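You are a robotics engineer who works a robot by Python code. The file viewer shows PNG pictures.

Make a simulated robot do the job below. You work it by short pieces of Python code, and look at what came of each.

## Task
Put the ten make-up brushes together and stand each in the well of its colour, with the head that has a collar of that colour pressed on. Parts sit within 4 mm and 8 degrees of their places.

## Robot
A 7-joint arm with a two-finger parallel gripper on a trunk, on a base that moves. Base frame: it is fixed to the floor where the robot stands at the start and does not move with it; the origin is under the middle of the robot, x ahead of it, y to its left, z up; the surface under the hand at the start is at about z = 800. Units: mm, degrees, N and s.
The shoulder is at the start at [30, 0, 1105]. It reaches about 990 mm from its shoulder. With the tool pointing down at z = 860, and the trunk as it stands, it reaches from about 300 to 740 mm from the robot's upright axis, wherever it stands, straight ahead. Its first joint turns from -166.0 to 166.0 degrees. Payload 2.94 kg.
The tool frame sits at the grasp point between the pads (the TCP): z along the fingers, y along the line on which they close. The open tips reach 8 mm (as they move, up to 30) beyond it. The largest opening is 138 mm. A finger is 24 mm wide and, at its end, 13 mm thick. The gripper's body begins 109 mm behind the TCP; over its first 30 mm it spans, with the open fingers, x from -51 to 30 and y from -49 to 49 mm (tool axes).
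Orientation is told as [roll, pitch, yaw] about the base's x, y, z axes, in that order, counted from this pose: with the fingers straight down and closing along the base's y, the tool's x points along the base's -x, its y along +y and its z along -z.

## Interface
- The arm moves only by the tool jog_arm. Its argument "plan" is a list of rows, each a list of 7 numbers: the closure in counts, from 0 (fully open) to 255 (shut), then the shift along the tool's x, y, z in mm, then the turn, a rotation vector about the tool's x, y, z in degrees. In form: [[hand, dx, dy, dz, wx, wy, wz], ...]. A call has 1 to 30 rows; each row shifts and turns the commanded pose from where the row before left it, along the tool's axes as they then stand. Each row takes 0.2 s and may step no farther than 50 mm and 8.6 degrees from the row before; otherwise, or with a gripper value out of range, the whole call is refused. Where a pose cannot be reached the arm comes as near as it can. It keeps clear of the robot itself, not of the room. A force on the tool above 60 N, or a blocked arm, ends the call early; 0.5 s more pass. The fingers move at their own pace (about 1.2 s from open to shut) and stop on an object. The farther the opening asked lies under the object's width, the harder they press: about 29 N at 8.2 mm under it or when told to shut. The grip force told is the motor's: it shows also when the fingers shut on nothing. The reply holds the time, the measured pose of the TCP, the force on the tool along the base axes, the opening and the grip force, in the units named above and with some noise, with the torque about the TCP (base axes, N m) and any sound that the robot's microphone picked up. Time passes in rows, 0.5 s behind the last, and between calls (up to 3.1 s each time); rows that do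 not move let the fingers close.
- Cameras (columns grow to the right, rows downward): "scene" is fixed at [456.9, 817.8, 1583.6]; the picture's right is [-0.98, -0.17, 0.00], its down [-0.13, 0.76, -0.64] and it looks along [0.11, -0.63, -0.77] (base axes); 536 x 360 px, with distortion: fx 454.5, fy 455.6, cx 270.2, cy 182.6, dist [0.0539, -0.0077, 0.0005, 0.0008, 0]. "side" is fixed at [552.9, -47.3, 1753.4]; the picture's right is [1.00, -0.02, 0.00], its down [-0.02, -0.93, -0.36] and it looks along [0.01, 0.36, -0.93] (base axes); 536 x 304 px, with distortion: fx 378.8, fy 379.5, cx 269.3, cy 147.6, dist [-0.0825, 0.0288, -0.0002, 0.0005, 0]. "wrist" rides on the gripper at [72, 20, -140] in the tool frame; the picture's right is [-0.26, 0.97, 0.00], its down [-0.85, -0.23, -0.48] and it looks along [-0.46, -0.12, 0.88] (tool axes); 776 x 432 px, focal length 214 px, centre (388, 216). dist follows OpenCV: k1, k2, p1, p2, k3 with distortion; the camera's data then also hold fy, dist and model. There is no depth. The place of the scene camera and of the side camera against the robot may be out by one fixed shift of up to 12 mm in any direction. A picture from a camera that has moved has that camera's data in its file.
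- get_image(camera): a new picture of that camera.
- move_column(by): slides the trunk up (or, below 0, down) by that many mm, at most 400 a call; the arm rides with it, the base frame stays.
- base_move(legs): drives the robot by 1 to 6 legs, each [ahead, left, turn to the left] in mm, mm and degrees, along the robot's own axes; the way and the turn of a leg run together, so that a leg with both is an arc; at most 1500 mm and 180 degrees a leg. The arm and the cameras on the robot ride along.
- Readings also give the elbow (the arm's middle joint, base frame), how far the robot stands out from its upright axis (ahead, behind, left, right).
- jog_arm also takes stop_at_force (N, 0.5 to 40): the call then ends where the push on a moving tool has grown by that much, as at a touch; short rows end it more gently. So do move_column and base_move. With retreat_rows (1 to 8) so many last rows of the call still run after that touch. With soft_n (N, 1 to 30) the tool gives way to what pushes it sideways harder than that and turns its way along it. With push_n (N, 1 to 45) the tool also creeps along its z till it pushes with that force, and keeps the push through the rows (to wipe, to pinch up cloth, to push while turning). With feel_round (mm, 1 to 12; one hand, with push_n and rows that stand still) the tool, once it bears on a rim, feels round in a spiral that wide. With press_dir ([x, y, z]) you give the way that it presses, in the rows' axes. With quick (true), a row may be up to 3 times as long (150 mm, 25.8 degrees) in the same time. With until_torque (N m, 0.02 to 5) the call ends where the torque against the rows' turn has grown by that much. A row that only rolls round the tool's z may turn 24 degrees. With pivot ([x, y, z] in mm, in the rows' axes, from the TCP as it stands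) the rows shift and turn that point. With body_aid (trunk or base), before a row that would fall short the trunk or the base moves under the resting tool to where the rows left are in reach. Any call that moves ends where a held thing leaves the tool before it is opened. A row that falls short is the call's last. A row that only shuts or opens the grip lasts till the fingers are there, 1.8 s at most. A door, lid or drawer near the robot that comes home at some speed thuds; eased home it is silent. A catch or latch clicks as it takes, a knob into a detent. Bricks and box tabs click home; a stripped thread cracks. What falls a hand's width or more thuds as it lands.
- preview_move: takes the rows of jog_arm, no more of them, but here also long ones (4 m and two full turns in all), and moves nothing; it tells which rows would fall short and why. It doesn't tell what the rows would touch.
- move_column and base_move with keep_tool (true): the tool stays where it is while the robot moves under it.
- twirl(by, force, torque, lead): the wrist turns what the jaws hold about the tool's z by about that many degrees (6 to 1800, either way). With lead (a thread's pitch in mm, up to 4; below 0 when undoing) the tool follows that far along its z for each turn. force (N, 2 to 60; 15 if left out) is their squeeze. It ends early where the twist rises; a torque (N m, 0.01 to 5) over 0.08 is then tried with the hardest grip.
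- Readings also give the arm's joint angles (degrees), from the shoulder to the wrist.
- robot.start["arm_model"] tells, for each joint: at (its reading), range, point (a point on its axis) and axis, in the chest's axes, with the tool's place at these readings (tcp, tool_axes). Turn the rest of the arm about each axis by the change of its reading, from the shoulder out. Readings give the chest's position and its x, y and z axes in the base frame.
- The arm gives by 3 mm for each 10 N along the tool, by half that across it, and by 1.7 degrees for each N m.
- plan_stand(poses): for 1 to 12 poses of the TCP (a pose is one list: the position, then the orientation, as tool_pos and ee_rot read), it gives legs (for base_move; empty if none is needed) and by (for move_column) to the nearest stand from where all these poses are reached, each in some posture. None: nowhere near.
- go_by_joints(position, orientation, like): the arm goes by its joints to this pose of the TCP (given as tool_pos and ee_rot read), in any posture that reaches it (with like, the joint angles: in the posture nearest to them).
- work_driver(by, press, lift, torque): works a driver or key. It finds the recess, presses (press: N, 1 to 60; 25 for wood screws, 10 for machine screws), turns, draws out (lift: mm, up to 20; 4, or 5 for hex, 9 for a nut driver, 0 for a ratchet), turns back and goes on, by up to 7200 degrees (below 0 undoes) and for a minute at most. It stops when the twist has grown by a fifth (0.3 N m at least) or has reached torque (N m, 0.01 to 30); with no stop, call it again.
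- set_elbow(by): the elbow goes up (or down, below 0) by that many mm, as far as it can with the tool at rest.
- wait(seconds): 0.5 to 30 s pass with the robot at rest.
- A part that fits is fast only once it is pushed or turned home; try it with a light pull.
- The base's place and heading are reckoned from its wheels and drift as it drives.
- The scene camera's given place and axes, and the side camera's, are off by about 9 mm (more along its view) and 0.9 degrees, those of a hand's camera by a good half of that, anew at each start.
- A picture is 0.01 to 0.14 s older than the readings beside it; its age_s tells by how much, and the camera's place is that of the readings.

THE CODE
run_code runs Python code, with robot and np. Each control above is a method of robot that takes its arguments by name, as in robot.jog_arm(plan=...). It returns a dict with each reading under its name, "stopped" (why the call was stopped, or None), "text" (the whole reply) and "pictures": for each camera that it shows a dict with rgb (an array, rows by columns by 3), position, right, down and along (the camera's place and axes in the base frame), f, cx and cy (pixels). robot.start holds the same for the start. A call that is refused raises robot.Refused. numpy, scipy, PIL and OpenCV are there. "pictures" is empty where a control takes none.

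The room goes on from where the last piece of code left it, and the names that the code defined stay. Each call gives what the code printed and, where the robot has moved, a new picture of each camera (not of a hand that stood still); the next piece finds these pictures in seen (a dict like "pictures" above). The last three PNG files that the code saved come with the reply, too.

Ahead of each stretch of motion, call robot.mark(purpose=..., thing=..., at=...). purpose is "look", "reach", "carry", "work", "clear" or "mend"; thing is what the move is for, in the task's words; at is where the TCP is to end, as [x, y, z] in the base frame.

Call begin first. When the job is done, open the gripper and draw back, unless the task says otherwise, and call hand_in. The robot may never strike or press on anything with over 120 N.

Request:
begin()

```text
The code runs in /workdir/runs/start0.
time_s: 0.0
tool_pos: [273.3, 336.0, 1133.6]
ee_rot: [0.0, 0.1, 0.1]
wrist_force: [-0.5, 0.0, 0.6]
moment: [0.0, 0.03, 0.0]
finger_gap: 138.0
grip_force: 0.1
joint angles: [-37.4, 5.5, 18.0, 99.4, -1.7, 75.4, 55.7]
elbow: [76.5, 50.4, 1459.3]
trunk travel left (down, up): [-325.0, 129.0]
robot x, y, heading: [0.2, 0.2, -0.0]
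stands out: [324.0, 283.0, 428.0, 283.0]
chest position: [0.5, -1.0, 1105.0]
chest axes: [[1.0, 0.0, 0.0], [0.0, 1.0, 0.0], [0.0, 0.0, 1.0]]
at 0 s; pictures: scene, wrist, side
```

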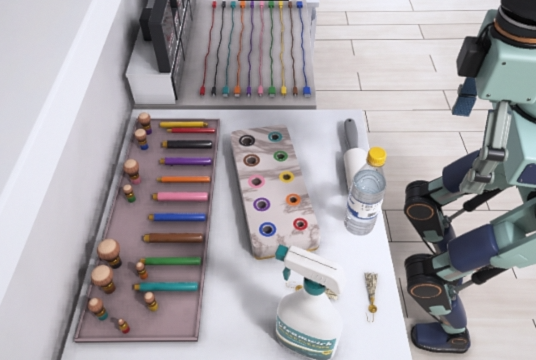

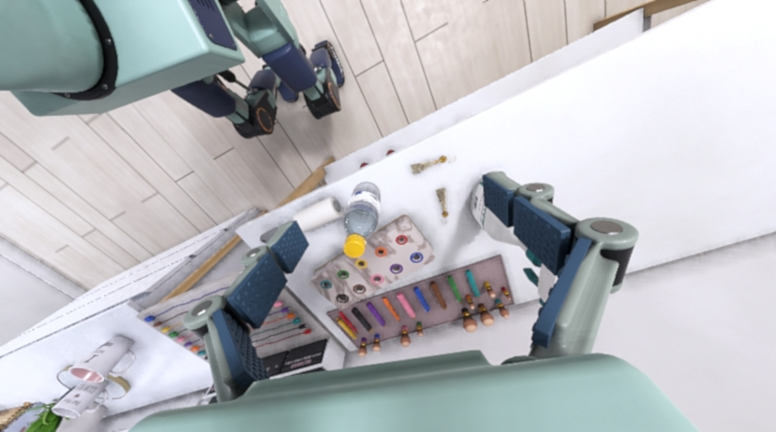

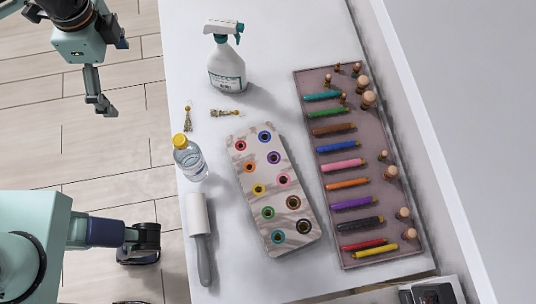

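```python
import numpy as np, cv2, json
from PIL import Image
s=robot.start
for k,v in s.items():
    if k not in('pictures','text'): print(k,v)
for c,p in s['pictures'].items():
    print(c,{k:(v if k!='rgb' else v.shape) for k,v in p.items()})
def up(img,box,sc,name):
    x0,y0,x1,y1=box
    im=cv2.resize(img[y0:y1,x0:x1],None,fx=sc,fy=sc,interpolation=cv2.INTER_CUBIC)
    Image.fromarray(im).save(name)
up(s['pictures']['scene']['rgb'],(60,100,400,360),4,'a.png')
up(s['pictures']['side']['rgb'],(160,10,440,290),4,'b.png')
up(s['pictures']['wrist']['rgb'],(290,170,540,370),5,'c.png')
```

```text
stopped None
time_s 0.0
tool_pos [273.3, 336.0, 1133.6]
ee_rot [0.0, 0.1, 0.1]
wrist_force [-0.5, 0.0, 0.6]
moment [0.0, 0.03, 0.0]
finger_gap 138.0
grip_force 0.1
joint angles [-37.4, 5.5, 18.0, 99.4, -1.7, 75.4, 55.7]
elbow [76.5, 50.4, 1459.3]
trunk travel left (down, up) [-325.0, 129.0]
robot x, y, heading [0.2, 0.2, -0.0]
stands out [324.0, 283.0, 428.0, 283.0]
chest position [0.5, -1.0, 1105.0]
chest axes [[1.0, 0.0, 0.0], [0.0, 1.0, 0.0], [0.0, 0.0, 1.0]]
arm_model {'at': [-37.4, 5.46, 17.97, 99.39, -1.75, 75.42, 55.73], 'range': [[-164.0, 164.0], [-84.0, 118.0], [-147.0, 147.0], [2.0, 147.0], [-164.0, 164.0], [-115.0, 115.0], [-172.0, 172.0]], 'point': [[30.0, 0.0, -140.0], [30.0, 0.0, 0.0], [38.2, 6.2, 107.5], [76.5, 48.9, 355.3], [143.3, 145.0, 360.2], [273.0, 335.3, 300.3], [273.0, 335.3, 230.3]], 'axis': [[0.0, 0.0, -1.0], [-0.6074, 0.7944, 0.0], [0.0756, 0.0578, 0.9955], [-0.8217, 0.5692, 0.0293], [0.545, 0.7998, -0.2517], [-0.8264, 0.5631, -0.0002], [0.0001, -0.0001, -1.0]], 'slides': [False, False, False, False, False, False, False], 'tcp': [273.0, 335.3, 28.3], 'tool_axes': [[-1.0, 0.0001, -0.0001], [0.0001, 1.0, -0.0001], [0.0001, -0.0001, -1.0]]}
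scene {'position': array([ 456.9,  817.8, 1583.6]), 'right': array([-0.9849, -0.1732,  0.    ]), 'down': array([-0.1331,  0.7564, -0.6404]), 'along': array([ 0.111 , -0.6308, -0.768 ]), 'f': 454.5, 'cx': 270.2, 'cy': 182.6, 'fy': 455.6, 'dist': array([ 0.0539, -0.0077,  0.0005,  0.0008,  0.    ]), 'model': 'radial', 'age_s': 0.062, 'rgb': (360, 536, 3)}
wrist {'position': array([ 201.2,  354.6, 1271.9]), 'right': array([2.620e-01, 9.651e-01, 3.000e-04]), 'down': array([ 0.8486, -0.2305,  0.4761]), 'along': array([ 0.4596, -0.1245, -0.8794]), 'f': 214.5, 'cx': 388.0, 'cy': 216.0, 'age_s': 0.034, 'rgb': (432, 776, 3)}
side {'position': array([ 552.9,  -47.3, 1753.4]), 'right': array([ 0.9998, -0.0202,  0.    ]), 'down': array([-0.0189, -0.9328, -0.3598]), 'along': array([ 0.0073,  0.3597, -0.933 ]), 'f': 378.8, 'cx': 269.3, 'cy': 147.6, 'fy': 379.5, 'dist': array([-0.0825,  0.0288, -0.0002,  0.0005,  0.    ]), 'model': 'radial', 'age_s': 0.11, 'rgb': (304, 536, 3)}
at 0 s; pictures: a.png, b.png, c.png
```

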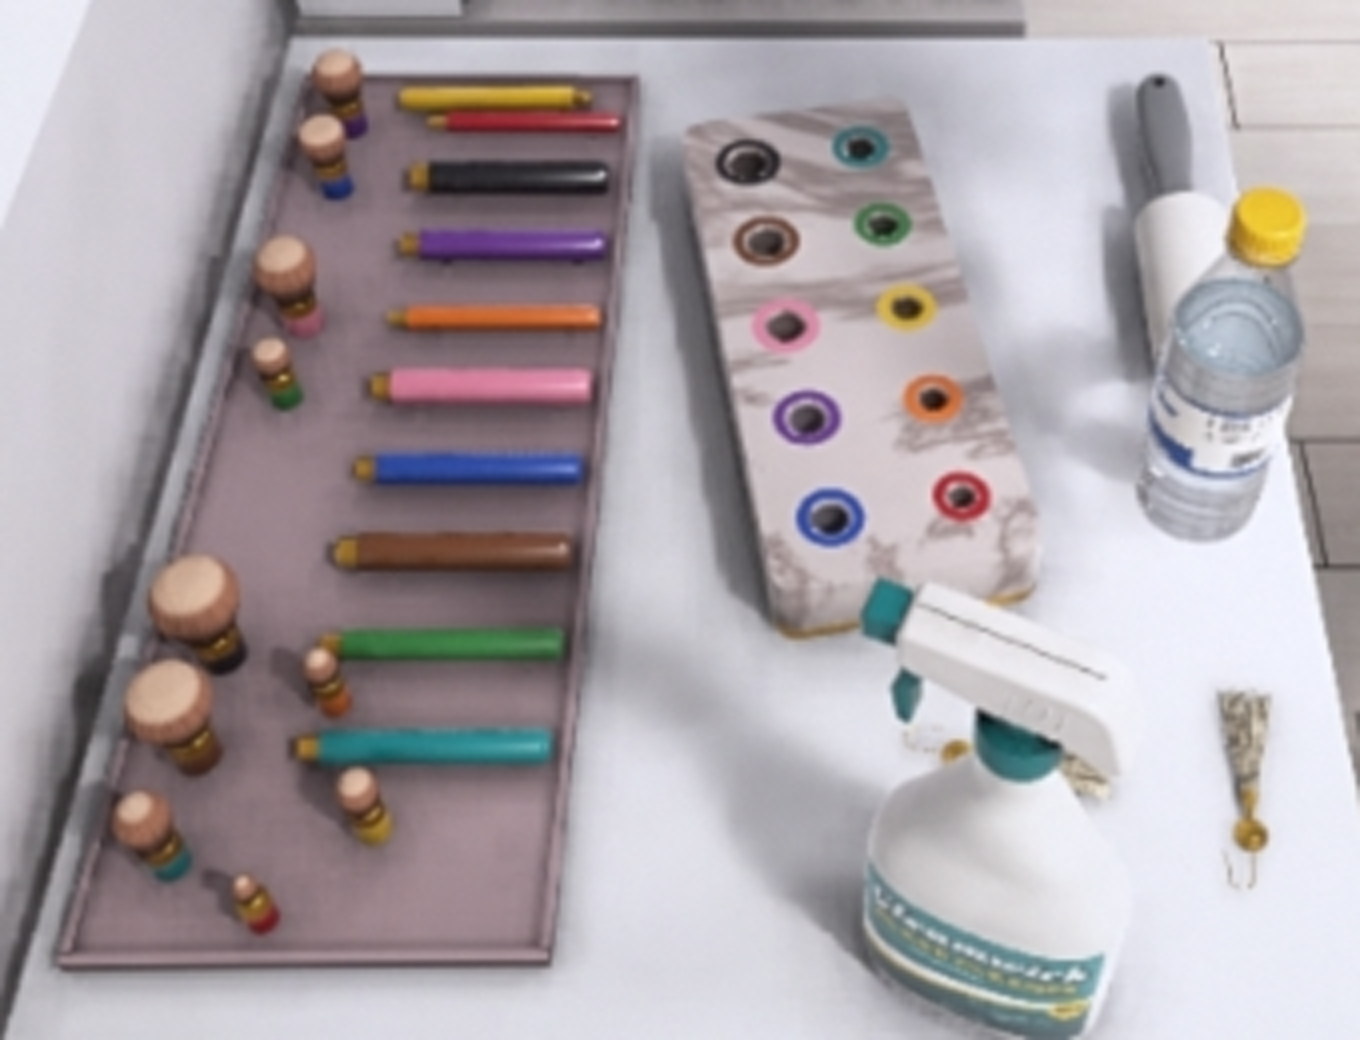

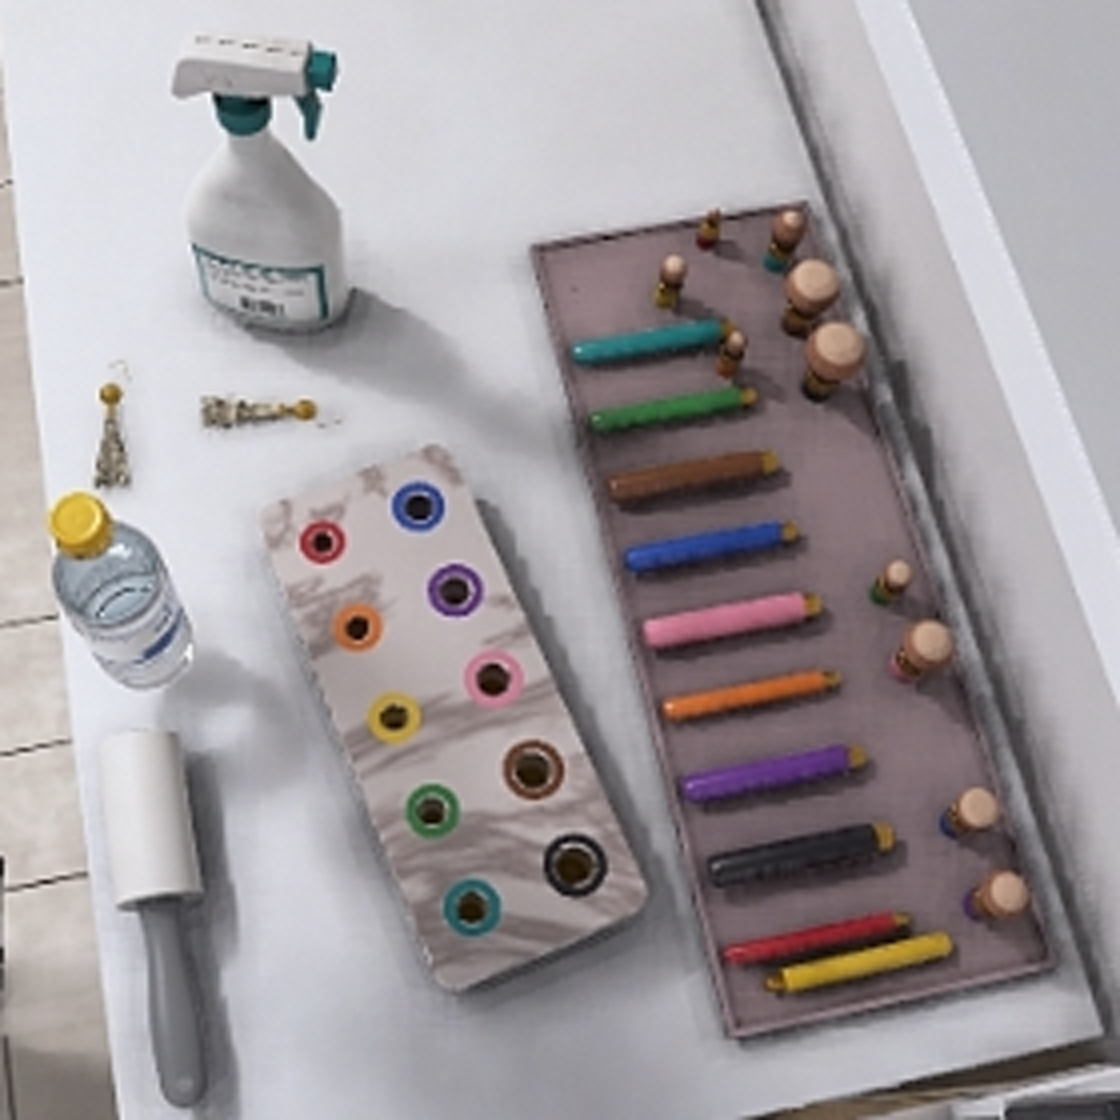

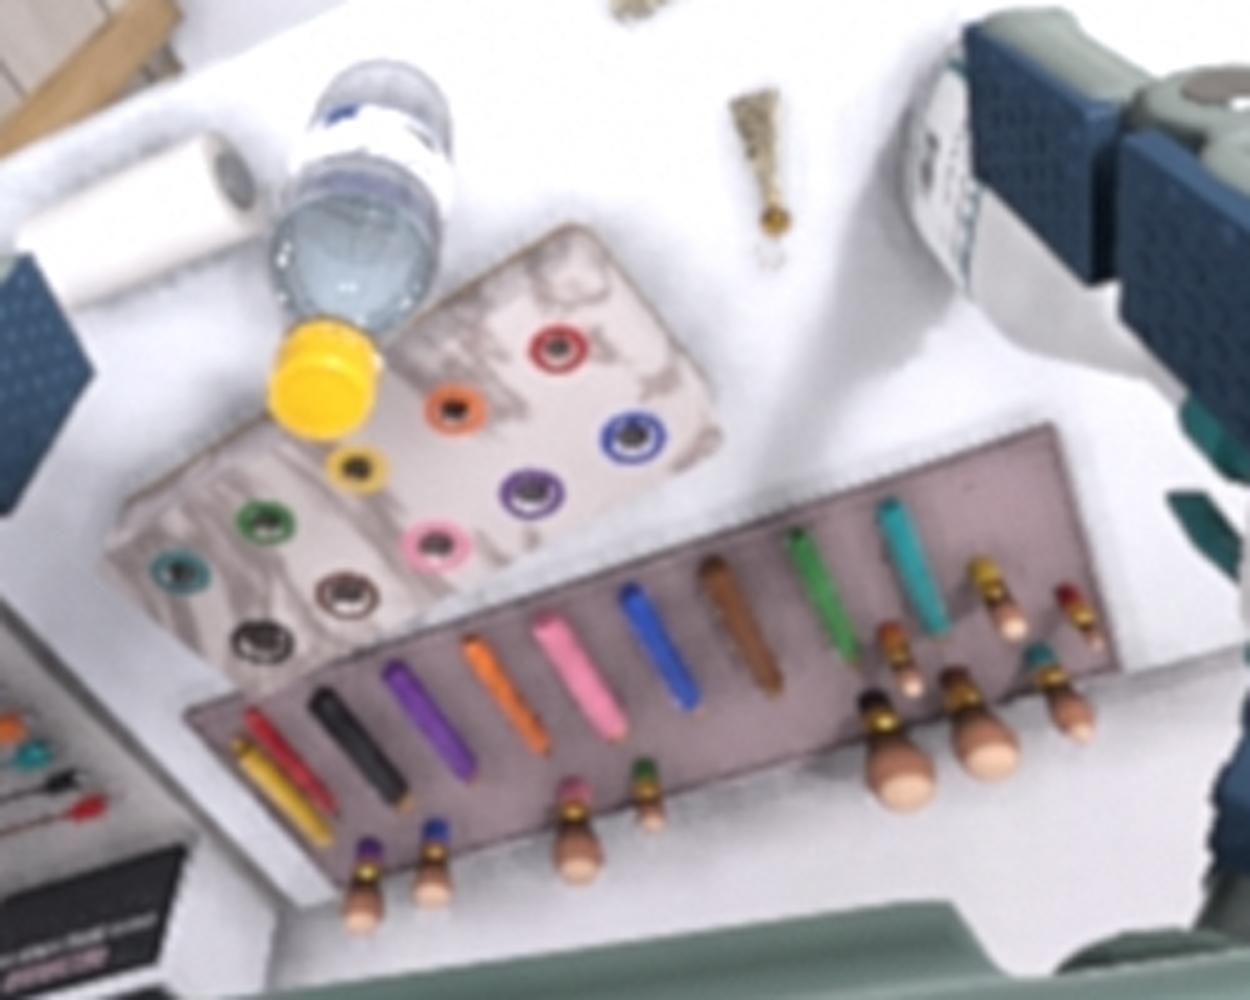

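```python
def avg(cam,n=8):
    ims=[];p=None
    for i in range(n):
        r=robot.get_image(camera=cam); p=r['pictures'][cam]; ims.append(p['rgb'].astype(np.float32))
    q=dict(p); q['rgb']=np.clip(np.mean(ims,0)+0.5,0,255).astype(np.uint8); q['f32']=np.mean(ims,0); return q
P0={c:avg(c,10) for c in('scene','side','wrist')}
def K(p): return np.array([[p['f'],0,p['cx']],[0,p.get('fy',p['f']),p['cy']],[0,0,1.]])
def Rm(p): return np.array([p['right'],p['down'],p['along']],float)
def ray(p,uv):
    d=np.array(p.get('dist',np.zeros(5)),float)
    x=cv2.undistortPoints(np.array([[uv]],float),K(p),d)[0,0]
    v=Rm(p).T@np.array([x[0],x[1],1]); return v/np.linalg.norm(v)
def proj(p,X):
    X=np.atleast_2d(np.array(X,float)); c=(X-np.array(p['position']))@Rm(p).T
    d=np.array(p.get('dist',np.zeros(5)),float)
    u,_=cv2.projectPoints(c,np.zeros(3),np.zeros(3),K(p),d); return u[:,0]
def onz(p,uv,z):
    r=ray(p,uv);o=np.array(p['position']);return o+r*(z-o[2])/r[2]
def tri(obs):
    A=np.zeros((3,3));b=np.zeros(3)
    for p,uv in obs:
        r=ray(p,uv);M=np.eye(3)-np.outer(r,r);A+=M;b+=M@np.array(p['position'])
    X=np.linalg.solve(A,b);return X,[np.round(proj(p,X)[0]-uv,1) for p,uv in obs]
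def f(box,sc,x,y): return ((x+0.5)/sc-0.5+box[0],(y+0.5)/sc-0.5+box[1])
A=lambda x,y:f((60,100),4,x,y);B=lambda x,y:f((160,10),4,x,y);C=lambda x,y:f((290,170),5,x,y)
wells={'black':((748,162),(575,865),(262,642)),'teal':((859,147),(471,907),(180,572)),'brown':((766,241),(533,769),(347,594)),'green':((882,224),(432,811),(266,522)),'pink':((785,325),(493,678),(436,545)),'yellow':((906,307),(394,717),(357,469)),'purple':((807,417),(455,590),(532,493)),'orange':((933,398),(358,627),(455,409)),'blue':((830,517),(418,506),(633,437)),'red':((961,496),(322,542),(558,349))}
np.set_printoptions(precision=1,suppress=True,linewidth=150)
for k,(a,b,c) in wells.items():
    print(k,*tri([(P0['scene'],A(*a)),(P0['side'],B(*b)),(P0['wrist'],C(*c))]), tri([(P0['scene'],A(*a)),(P0['side'],B(*b))])[0])
tray=[((638,76),(730,1040),(187,714)),((550,958),(533,246),(1053,424)),((58,960),(806,203),(1120,668))]
for a,b,c in tray: print('tray',*tri([(P0['scene'],A(*a)),(P0['side'],B(*b)),(P0['wrist'],C(*c))]))
up(P0['scene']['rgb'],(0,0,536,360),3,'a.png')
up(P0['side']['rgb'],(0,0,536,304),3,'b.png')
up(P0['wrist']['rgb'],(0,0,776,432),2,'c.png')
```

```text
black [637.7 101.4 851.6] [array([-0.2, -0.4]), array([ 0.4, -0.6]), array([-0.4, -0.5])] [637.3 100.5 849.7]
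teal [576.4  78.1 851.1] [array([ 0.4, -0.3]), array([ 0.8, -0.5]), array([-0.3, -0.4])] [575.9  77.3 849.5]
brown [615.1 159.6 851.7] [array([-0. , -0.3]), array([ 0.4, -0.4]), array([-0.3, -0.4])] [614.8 159.  850.2]
green [554.2 135.6 851.5] [array([ 0.2, -0.3]), array([ 0.7, -0.6]), array([-0.4, -0.5])] [553.7 134.7 849.6]
pink [592.9 217.1 852.3] [array([ 0.1, -0.3]), array([ 0.4, -0.4]), array([-0.3, -0.4])] [592.6 216.6 851. ]
yellow [532.  193.6 852.6] [array([ 0.2, -0.4]), array([ 0.6, -0.5]), array([-0.3, -0.5])] [531.4 193.  850.8]
purple [570.5 274.9 853. ] [array([-0. , -0.3]), array([ 0.3, -0.4]), array([-0.3, -0.4])] [570.2 274.5 851.5]
orange [509.4 251.7 852.4] [array([ 0.1, -0.2]), array([ 0.4, -0.3]), array([-0.3, -0.3])] [509.  251.3 851.3]
blue [548.2 332.4 853.5] [array([ 0.1, -0.4]), array([ 0.4, -0.3]), array([-0.2, -0.4])] [547.8 332.2 852. ]
red [487.1 308.9 853.3] [array([ 0.3, -0.5]), array([ 0.6, -0.3]), array([-0.2, -0.5])] [486.6 308.7 851.7]
tray [730.3   2.6 811.1] [array([-0.2,  0.5]), array([ 0.7, -1.2]), array([-1.4, -0.1])]
tray [631.7 549.2 815.3] [array([-0.8,  0. ]), array([-0.4,  0. ]), array([-0.1,  0.1])]
tray [835.1 583.6 816.8] [array([-0.5, -0.4]), array([-0.1, -0.4]), array([-0.4, -0.4])]
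at 0 s; pictures: a.png, b.png, c.png
```

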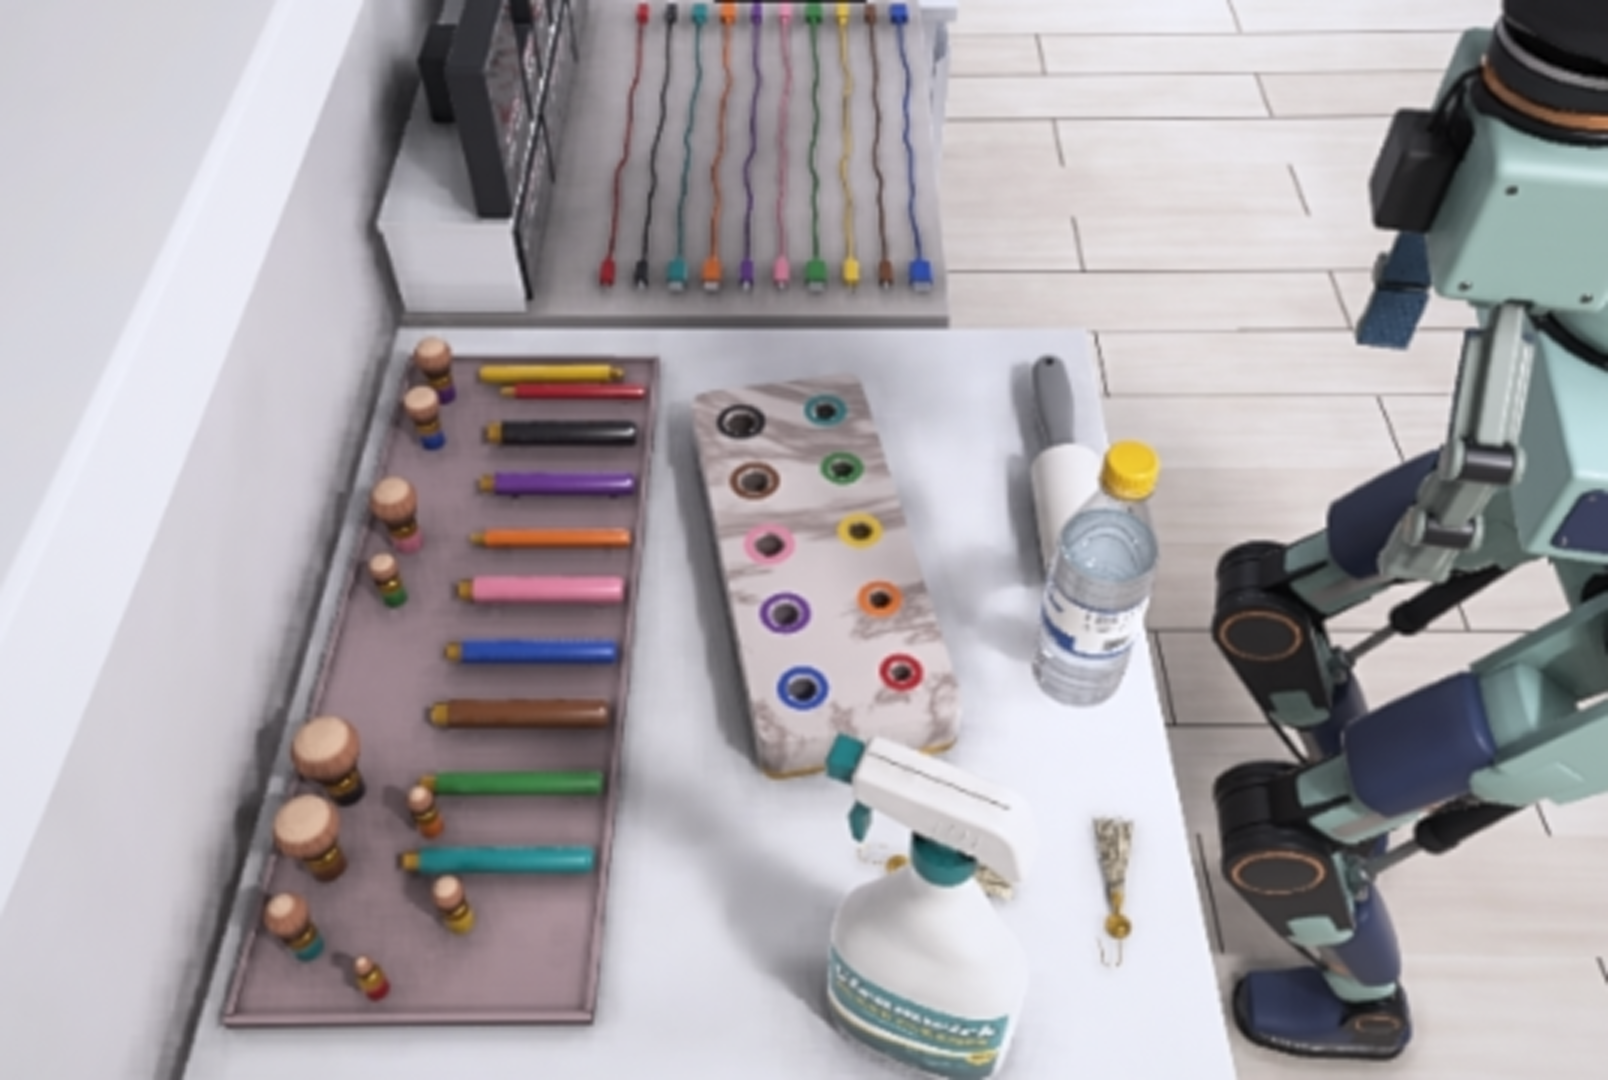

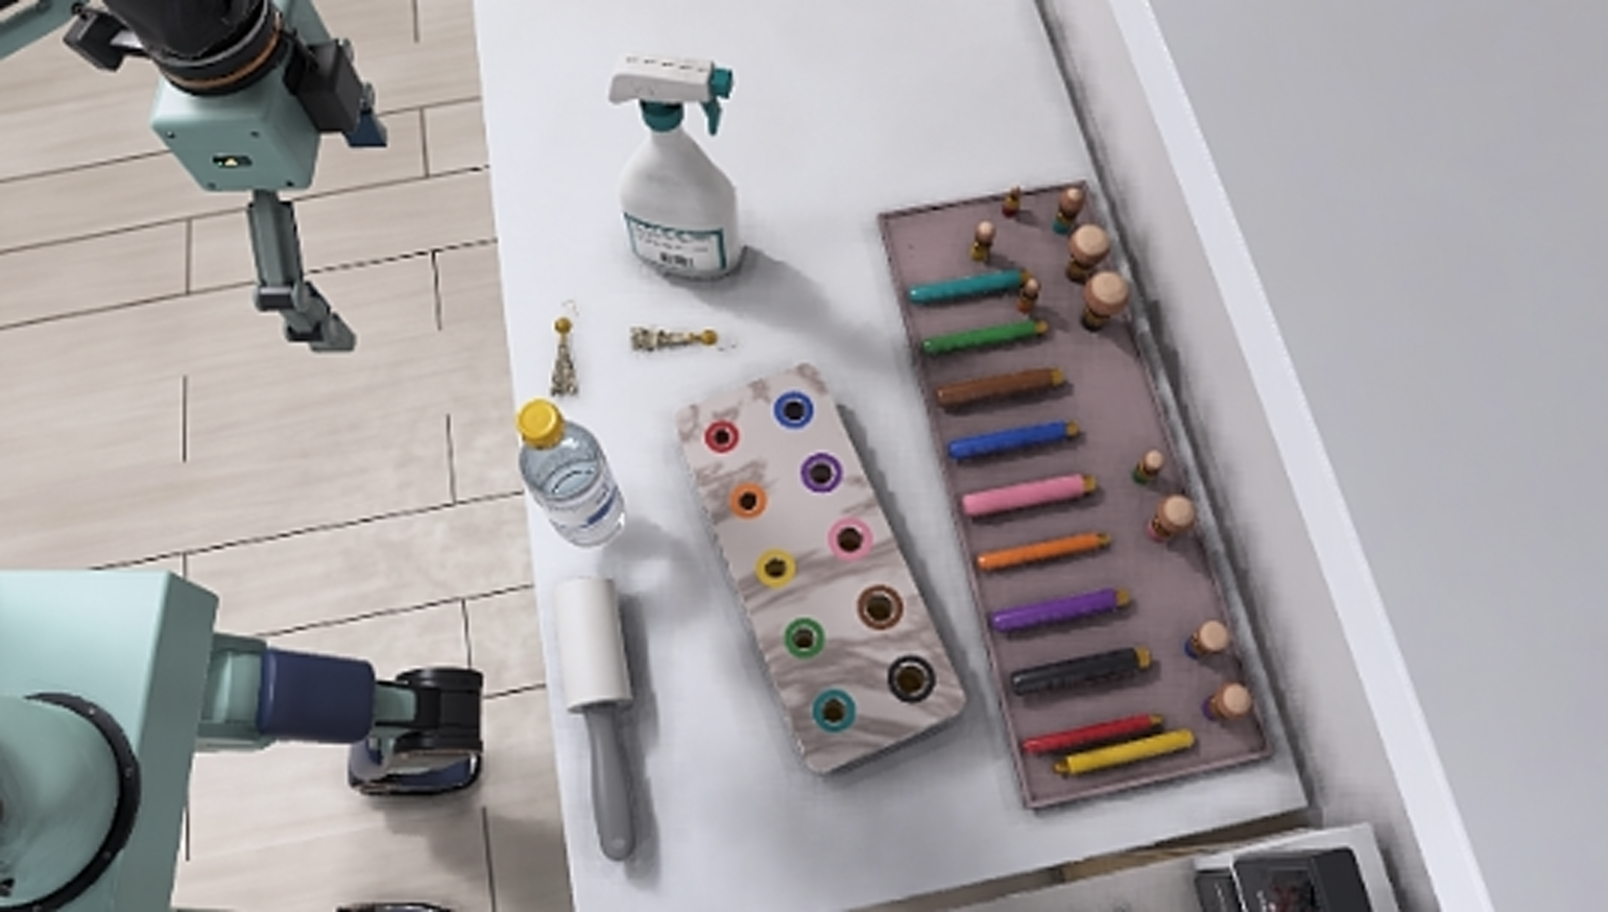

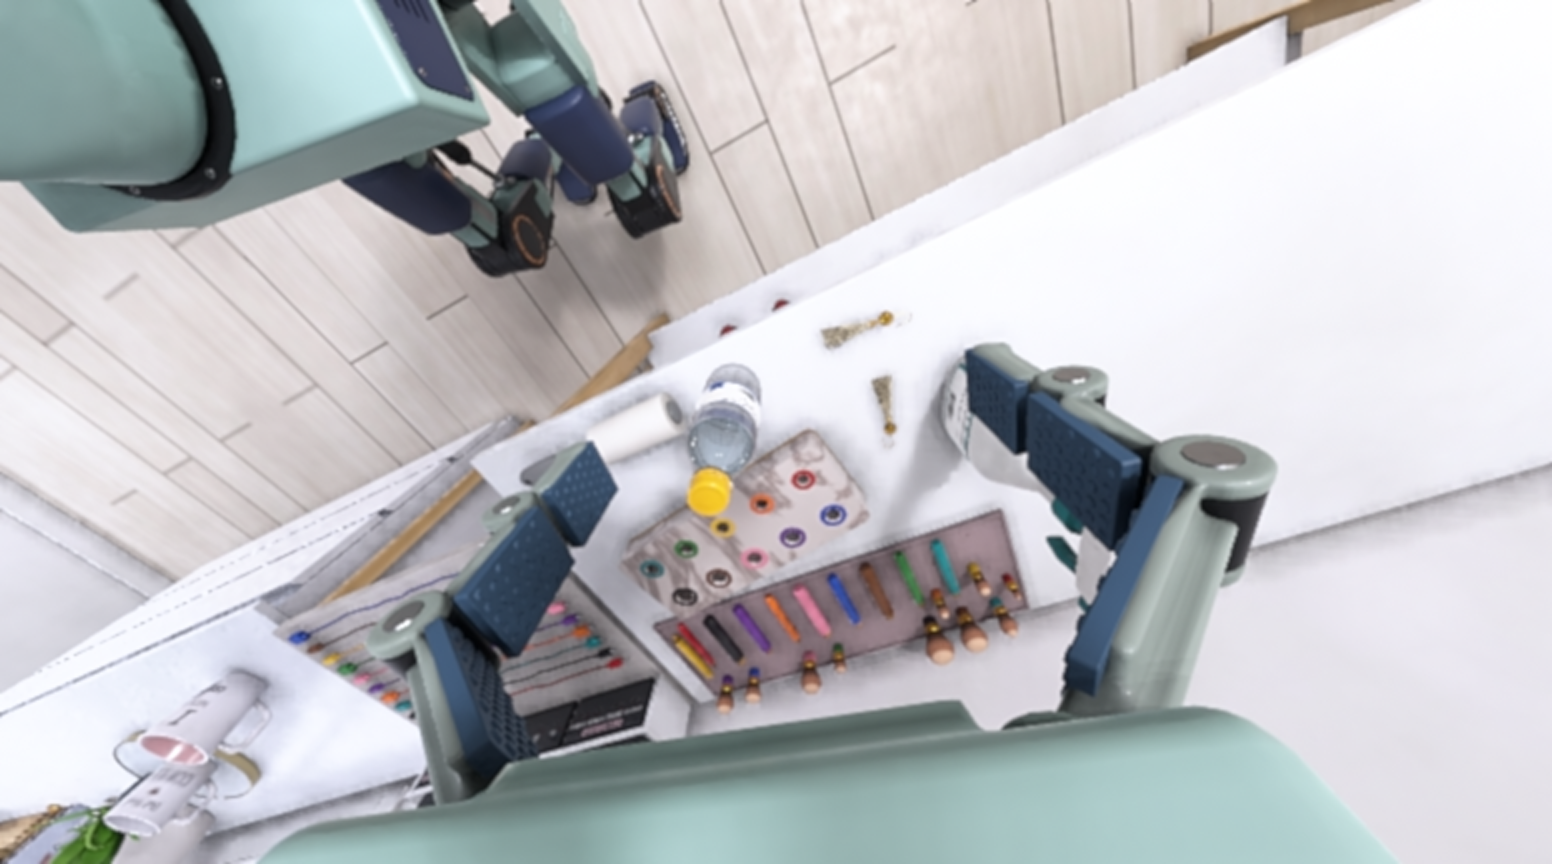

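```python
S,D,W=P0['scene'],P0['side'],P0['wrist']
handles={ # butt(scene,side), tip(scene,side)
'yellow':((400,98),(950,942),(592,98),(766,987)),
'red':((621,122),(724,956),(428,122),(912,918)),
'black':((609,177),(710,870),(405,177),(893,835)),
'purple':((606,244),(683,788),(397,244),(865,755)),
'orange':((601,317),(664,709),(388,317),(840,680)),
'pink':((591,385),(644,634),(367,386),(822,603)),
'blue':((583,468),(626,560),(353,468),(799,530)),
'brown':((572,551),(610,490),(332,552),(779,461)),
'green':((564,643),(591,421),(316,644),(757,395)),
'teal':((551,746),(573,353),(293,747),(738,328))}
for k,(a,b,c,d) in handles.items():
    X,e=tri([(S,A(*a)),(D,B(*b))]);Y,e2=tri([(S,A(*c)),(D,B(*d))])
    print(k,X,Y,'len',round(np.linalg.norm(X-Y),1),'ang',round(np.degrees(np.arctan2(*(Y-X)[1::-1])),1),e,e2)
heads={'purple':((337,68),(1007,890),(361,918)),'blue':((323,131),(978,805),(432,893)),'pink':((286,257),(932,639),(578,868)),'green':((270,351),(897,572),(652,820)),'black':((193,585),(838,345),(903,790)),'brown':((168,688),(815,282),(991,760)),'orange':((320,660),(736,340),(911,686)),'yellow':((357,783),(674,265),(1014,627)),'teal':((139,808),(790,222),(1078,726)),'red':((244,884),(713,214),(1096,641))}
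for k,(a,b,c) in heads.items(): print(k,*tri([(S,A(*a)),(D,B(*b)),(W,C(*c))]))
print('cap',tri([(S,A(1270,210)),(D,B(78,518)),(W,C(320,395))]))
print('nozzle',tri([(S,A(885,600)),(D,B(322,65))]))
print('spray back',tri([(S,A(1125,700)),(D,B(180,62))]))
a3=lambda x,y:f((0,0),3,x,y)
print('table corner',tri([(S,a3(400,328)),(D,a3(1307,805))]))
for uv in [(1085,330),(1235,1075)]: print('front edge',onz(S,a3(*uv),803))
for uv in [(475,0),(575,900)]: print('front edge',onz(D,a3(*uv),803))
for uv in [(1035,0),(1307,805)]: print('back edge',onz(D,a3(*uv),803))
for z in (900,1000,1100,1200,1300):
    print(z,[onz(D,a3(*uv),z) for uv in[(1072,0),(1440,910)]],[onz(S,a3(*uv),z) for uv in[(365,0),(0,905)]])
```

```text
yellow [866.6  52.6 817.8] [751.8  29.7 815.6] len 117.0 ang -168.7 [array([-0.1, -0.1]), array([-0.1,  0. ])] [array([-0., -0.]), array([ 0., -0.])]
red [728.   48.6 817.1] [844.8  67.8 815.9] len 118.3 ang 9.3 [array([ 0.2, -0. ]), array([ 0.2, -0. ])] [array([-0.4, -0.1]), array([-0.3,  0.1])]
black [722.2  99.8 822.1] [839.6 118.8 819.9] len 119.0 ang 9.2 [array([-0., -0.]), array([0., 0.])] [array([0.3, 0. ]), array([ 0.4, -0.1])]
purple [710.  151.3 821.6] [827.6 170.  819.3] len 119.1 ang 9.0 [array([ 0.2, -0. ]), array([ 0.2, -0. ])] [array([ 0.2, -0. ]), array([ 0.2, -0. ])]
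orange [700.8 202.7 819.5] [817.1 220.2 816.1] len 117.7 ang 8.6 [array([-0.3, -0.1]), array([-0.3,  0.1])] [array([-0.2, -0.1]), array([-0.1,  0. ])]
pink [691.8 252.1 822.8] [810.1 271.5 820.4] len 119.8 ang 9.3 [array([ 0.1, -0. ]), array([ 0.1, -0. ])] [array([-0.2, -0.1]), array([-0.1,  0. ])]
blue [683.  303.9 821. ] [799.9 323.2 819.7] len 118.5 ang 9.4 [array([-0.2, -0.1]), array([-0.1,  0. ])] [array([-0.5, -0.1]), array([-0.3,  0.1])]
brown [675.2 353.9 821.5] [792.  373.7 820.1] len 118.4 ang 9.6 [array([-0.4, -0.1]), array([-0.2,  0.1])] [array([-0.3, -0.1]), array([-0.1,  0.1])]
green [665.1 404.9 822.2] [781.7 423.9 819.7] len 118.1 ang 9.3 [array([-0.5, -0.1]), array([-0.3,  0.1])] [array([-0.4, -0.1]), array([-0.2,  0.1])]
teal [656.  457.5 822.2] [773.1 476.5 819.8] len 118.6 ang 9.2 [array([-0.3, -0.1]), array([-0.2,  0.1])] [array([-0.6, -0.1]), array([-0.4,  0.1])]
purple [889.1  77.5 862.5] [array([-0.7, -0.7]), array([-0.3, -0.4]), array([-0.2, -0.6])]
blue [879.3 128.7 860.5] [array([-0.8, -0.2]), array([-0.4, -0.3]), array([-0.4, -0.2])]
pink [861.  230.5 869.8] [array([-1.3, -0.7]), array([-0.7, -0.3]), array([-0.3, -0.5])]
green [852.1 281.3 853.2] [array([-0.3, -0.2]), array([ 0. , -0.4]), array([-0.4, -0.3])]
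black [824.8 432.4 876.5] [array([-1.2, -0.9]), array([-0.5, -0.3]), array([-0.4, -0.7])]
brown [815.6 482.8 873.7] [array([-1.3, -0.4]), array([-0.6, -0.5]), array([-0.8, -0.5])]
orange [762.9 448.9 856.1] [array([-0.9, -0.9]), array([-0.2, -0.5]), array([-0.4, -0.7])]
yellow [724.3 505.4 860.5] [array([-1.1, -0.6]), array([-0.3, -0.5]), array([-0.6, -0.6])]
teal [806.4 534.3 868. ] [array([-0.8, -0.5]), array([-0.2, -0.6]), array([-0.7, -0.5])]
red [757.4 552.  852.4] [array([-0.8, -0.8]), array([-0.1, -0.6]), array([-0.6, -0.7])]
cap (array([ 370.4,  257.6, 1021.5]), [array([ 0.3, -0.3]), array([0.3, 0.1]), array([ 0.2, -0.3])])
nozzle (array([ 498.3,  506.6, 1071.2]), [array([-0.7, -0.1]), array([-0.3,  0.1])])
spray back (array([ 417.1,  521.7, 1058.1]), [array([-0.2, -0. ]), array([-0.1,  0. ])])
table corner (array([959.4,  -3.9, 803.3]), [array([-0.1, -0.1]), array([-0.,  0.])])
front edge [ 381.3 -103.8  803. ]
front edge [270.7 511.7 803. ]
front edge [210.4 838.4 803. ]
front edge [368.3 -61.5 803. ]
back edge [813.2 823.8 803. ]
back edge [959.6  -3.9 803. ]
900 [array([822.6, 734.7, 900. ]), array([1004.1,  -84.6,  900. ])] [array([1098.7, -345.6,  900. ]), array([935.5, 570.8, 900. ])]
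1000 [array([ 791. ,  643.1, 1000. ]), array([ 951.2,  -80.3, 1000. ])] [array([1004.8, -175.4, 1000. ]), array([ 865.5,  606.9, 1000. ])]
1100 [array([ 759.4,  551.4, 1100. ]), array([ 898.3,  -75.9, 1100. ])] [array([ 910.9,   -5.2, 1100. ]), array([ 795.5,  643.1, 1100. ])]
1200 [array([ 727.8,  459.8, 1200. ]), array([ 845.5,  -71.5, 1200. ])] [array([ 817.,  165., 1200.]), array([ 725.4,  679.2, 1200. ])]
1300 [array([ 696.2,  368.2, 1300. ]), array([ 792.6,  -67.1, 1300. ])] [array([ 723.1,  335.2, 1300. ]), array([ 655.4,  715.3, 1300. ])]
at 0 s; pictures: none, as the robot has not moved
```

```python
from scipy.spatial.transform import Rotation as Ro
TH=np.radians(10.0)
U=np.array([np.cos(TH),np.sin(TH),0]);V=np.array([-np.sin(TH),np.cos(TH),0]);Z=np.array([0,0,1.])
def uvz(X): return np.array([X@U,X@V,X[2]])
def xyz(u,v,z): return u*U+v*V+z*Z
def onu(p,uv,u):
    r=ray(p,uv);o=np.array(p['position']);return o+r*(u-o@U)/(r@U)
a2=lambda x,y:f((0,0),2,x,y)
for n,uv in dict(edge=(700,345),edge2=(1400,20)).items(): print(n,uvz(onz(W,a2(*uv),803)))
for n,uv in dict(legend=(665,320),cab=(760,275),cab2=(1100,125),knob=(728,330),knob2=(782,303),leg2=(1190,50)).items(): print(n,uvz(onz(W,a2(*uv),0)),uvz(onu(W,a2(*uv),375)))
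print('knee',tri([(S,a3(1255,620)),(D,a3(440,720))]))
print('knee front',tri([(S,a3(1215,600)),(D,a3(482,705))]))
for z in (950,1000,1020,1050):
    print(z,[uvz(onz(D,a3(*uv),z)) for uv in[(1110,0),(1440,910)]],[uvz(onz(S,a3(*uv),z)) for uv in[(365,0),(0,905)]])
up(W['rgb'],(200,0,500,240),5,'a.png')
for pose in ([*xyz(813,-75,820),0,0,10],[*xyz(813,-75,820),0,10,10],[*xyz(813,330,820),0,0,10],[*xyz(888,400,830),0,-40,10]):
    r=robot.plan_stand(poses=[list(map(float,pose))]);print(np.array(pose),r['text'])
```

```text
edge [352.3 176.3 803. ]
edge2 [359.5 830.9 803. ]
legend [ 401.2 -115.6    0. ] [375.  -36.  235.6]
cab [407.5 193.9   0. ] [375.  220.4 279.9]
cab2 [ 449.  1094.1    0. ] [375.  789.3 497.2]
knob [506.6  38.6   0. ] [375.  185.5 678. ]
knob2 [503.7 217.5   0. ] [375.  268.6 671. ]
leg2 [ 388.3 1293.5    0. ] [ 375.  1192.2  131.6]
knee (array([215.8,  95.2, 690.6]), [array([ 1. , -0.1]), array([ 0.9, -0. ])])
knee front (array([258. , 104.4, 718.8]), [array([-0.8,  0. ]), array([-0.6,  0. ])])
950 [array([948.6, 532.2, 950. ]), array([ 948.5, -251. ,  950. ])] [array([ 990.5, -439.2,  950. ]), array([989. , 423.6, 950. ])]
1000 [array([ 922.9,  490.2, 1000. ]), array([ 922.8, -244.2, 1000. ])] [array([ 959.1, -347.2, 1000. ]), array([ 957.7,  447.4, 1000. ])]
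1020 [array([ 912.7,  473.4, 1020. ]), array([ 912.5, -241.5, 1020. ])] [array([ 946.5, -310.4, 1020. ]), array([ 945.2,  457. , 1020. ])]
1050 [array([ 897.3,  448.2, 1050. ]), array([ 897.2, -237.5, 1050. ])] [array([ 927.6, -255.3, 1050. ]), array([ 926.4,  471.3, 1050. ])]
[813.7  67.3 820.    0.    0.   10. ] legs: [[300.0, -375.0, 0.0]]
by: 0.0
[813.7  67.3 820.    0.   10.   10. ] legs: None
by: None
[743.3 466.2 820.    0.    0.   10. ] legs: None
by: None
[805.1 548.1 830.    0.  -40.   10. ] legs: [[0.0, 450.0, 0.0]]
by: 0.0
at 0 s; pictures: scene, wrist, side, a.png
```

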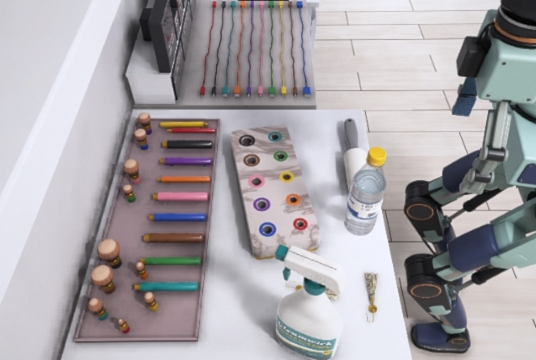

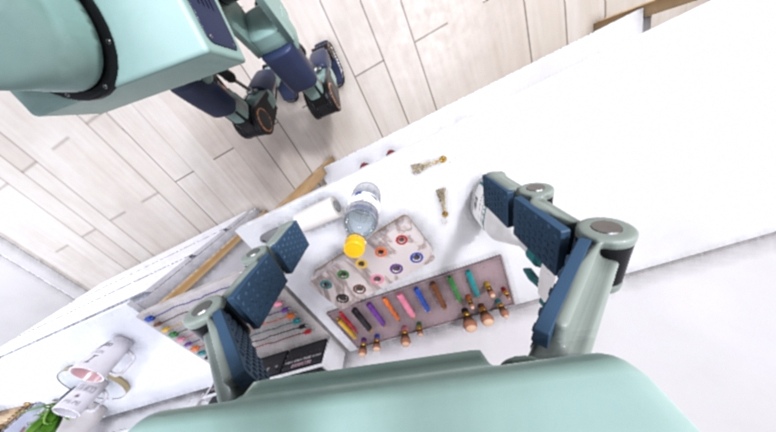

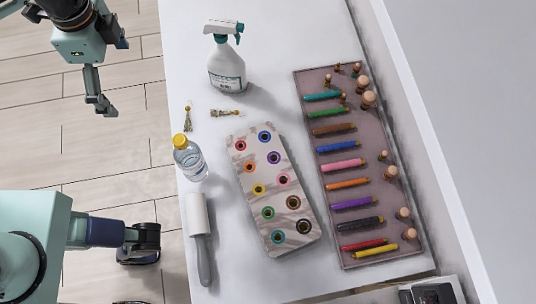

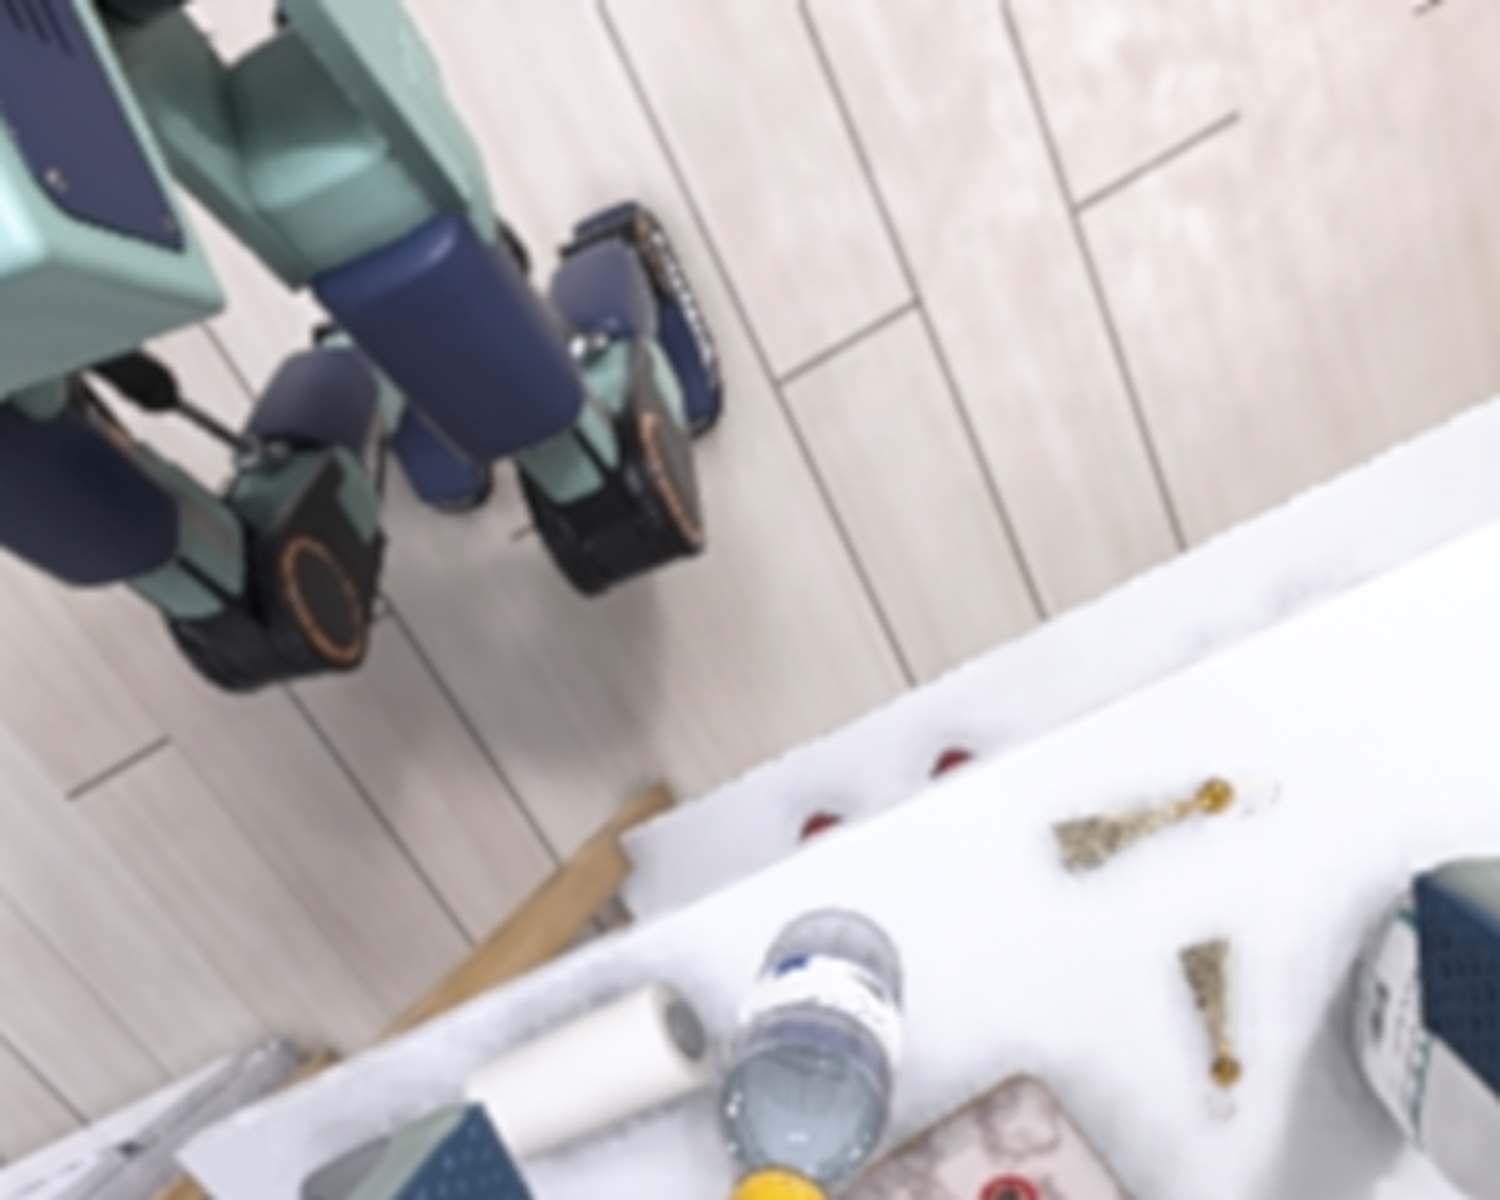

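```python
def ps(*poses):
    r=robot.plan_stand(poses=[[float(a) for a in p] for p in poses]);return r['legs'],r['by']
for y in (0,75,150,225,300,375,450,525,600,675):
    out=[]
    for x in (720,740,780,810,850,885):
        out.append((x,ps([x,y,830,0,0,0])[0]))
    print(y,out)
print('knee',tri([(S,a3(1270,860)),(D,a3(440,720))]))
up(S['rgb'],(420,0,536,230),6,'a.png')
up(D['rgb'],(0,0,160,130),8,'b.png')
```

```text
0 [(720, [[75.0, 0.0, 0.0]]), (740, [[300.0, -375.0, 0.0]]), (780, [[300.0, -375.0, 0.0]]), (810, [[300.0, -375.0, 0.0]]), (850, [[300.0, -375.0, 0.0]]), (885, [[300.0, -375.0, 0.0]])]
75 [(720, [[75.0, 75.0, 0.0]]), (740, [[75.0, 75.0, 0.0]]), (780, [[75.0, 75.0, 0.0]]), (810, [[300.0, -375.0, 0.0]]), (850, None), (885, None)]
150 [(720, [[75.0, 75.0, 0.0]]), (740, [[75.0, 75.0, 0.0]]), (780, None), (810, None), (850, None), (885, None)]
225 [(720, [[75.0, 75.0, 0.0]]), (740, [[75.0, 75.0, 0.0]]), (780, None), (810, None), (850, None), (885, None)]
300 [(720, [[75.0, 75.0, 0.0]]), (740, [[75.0, 75.0, 0.0]]), (780, None), (810, None), (850, None), (885, None)]
375 [(720, None), (740, None), (780, None), (810, None), (850, None), (885, None)]
450 [(720, None), (740, None), (780, None), (810, None), (850, None), (885, None)]
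525 [(720, None), (740, None), (780, None), (810, None), (850, None), (885, None)]
600 [(720, None), (740, None), (780, None), (810, None), (850, None), (885, None)]
675 [(720, None), (740, None), (780, None), (810, None), (850, None), (885, None)]
knee (array([124.4, 136.2, 386.1]), [array([ 3. , -0.1]), array([ 2.3, -0.1])])
at 0 s; pictures: scene, wrist, side, a.png, b.png
```

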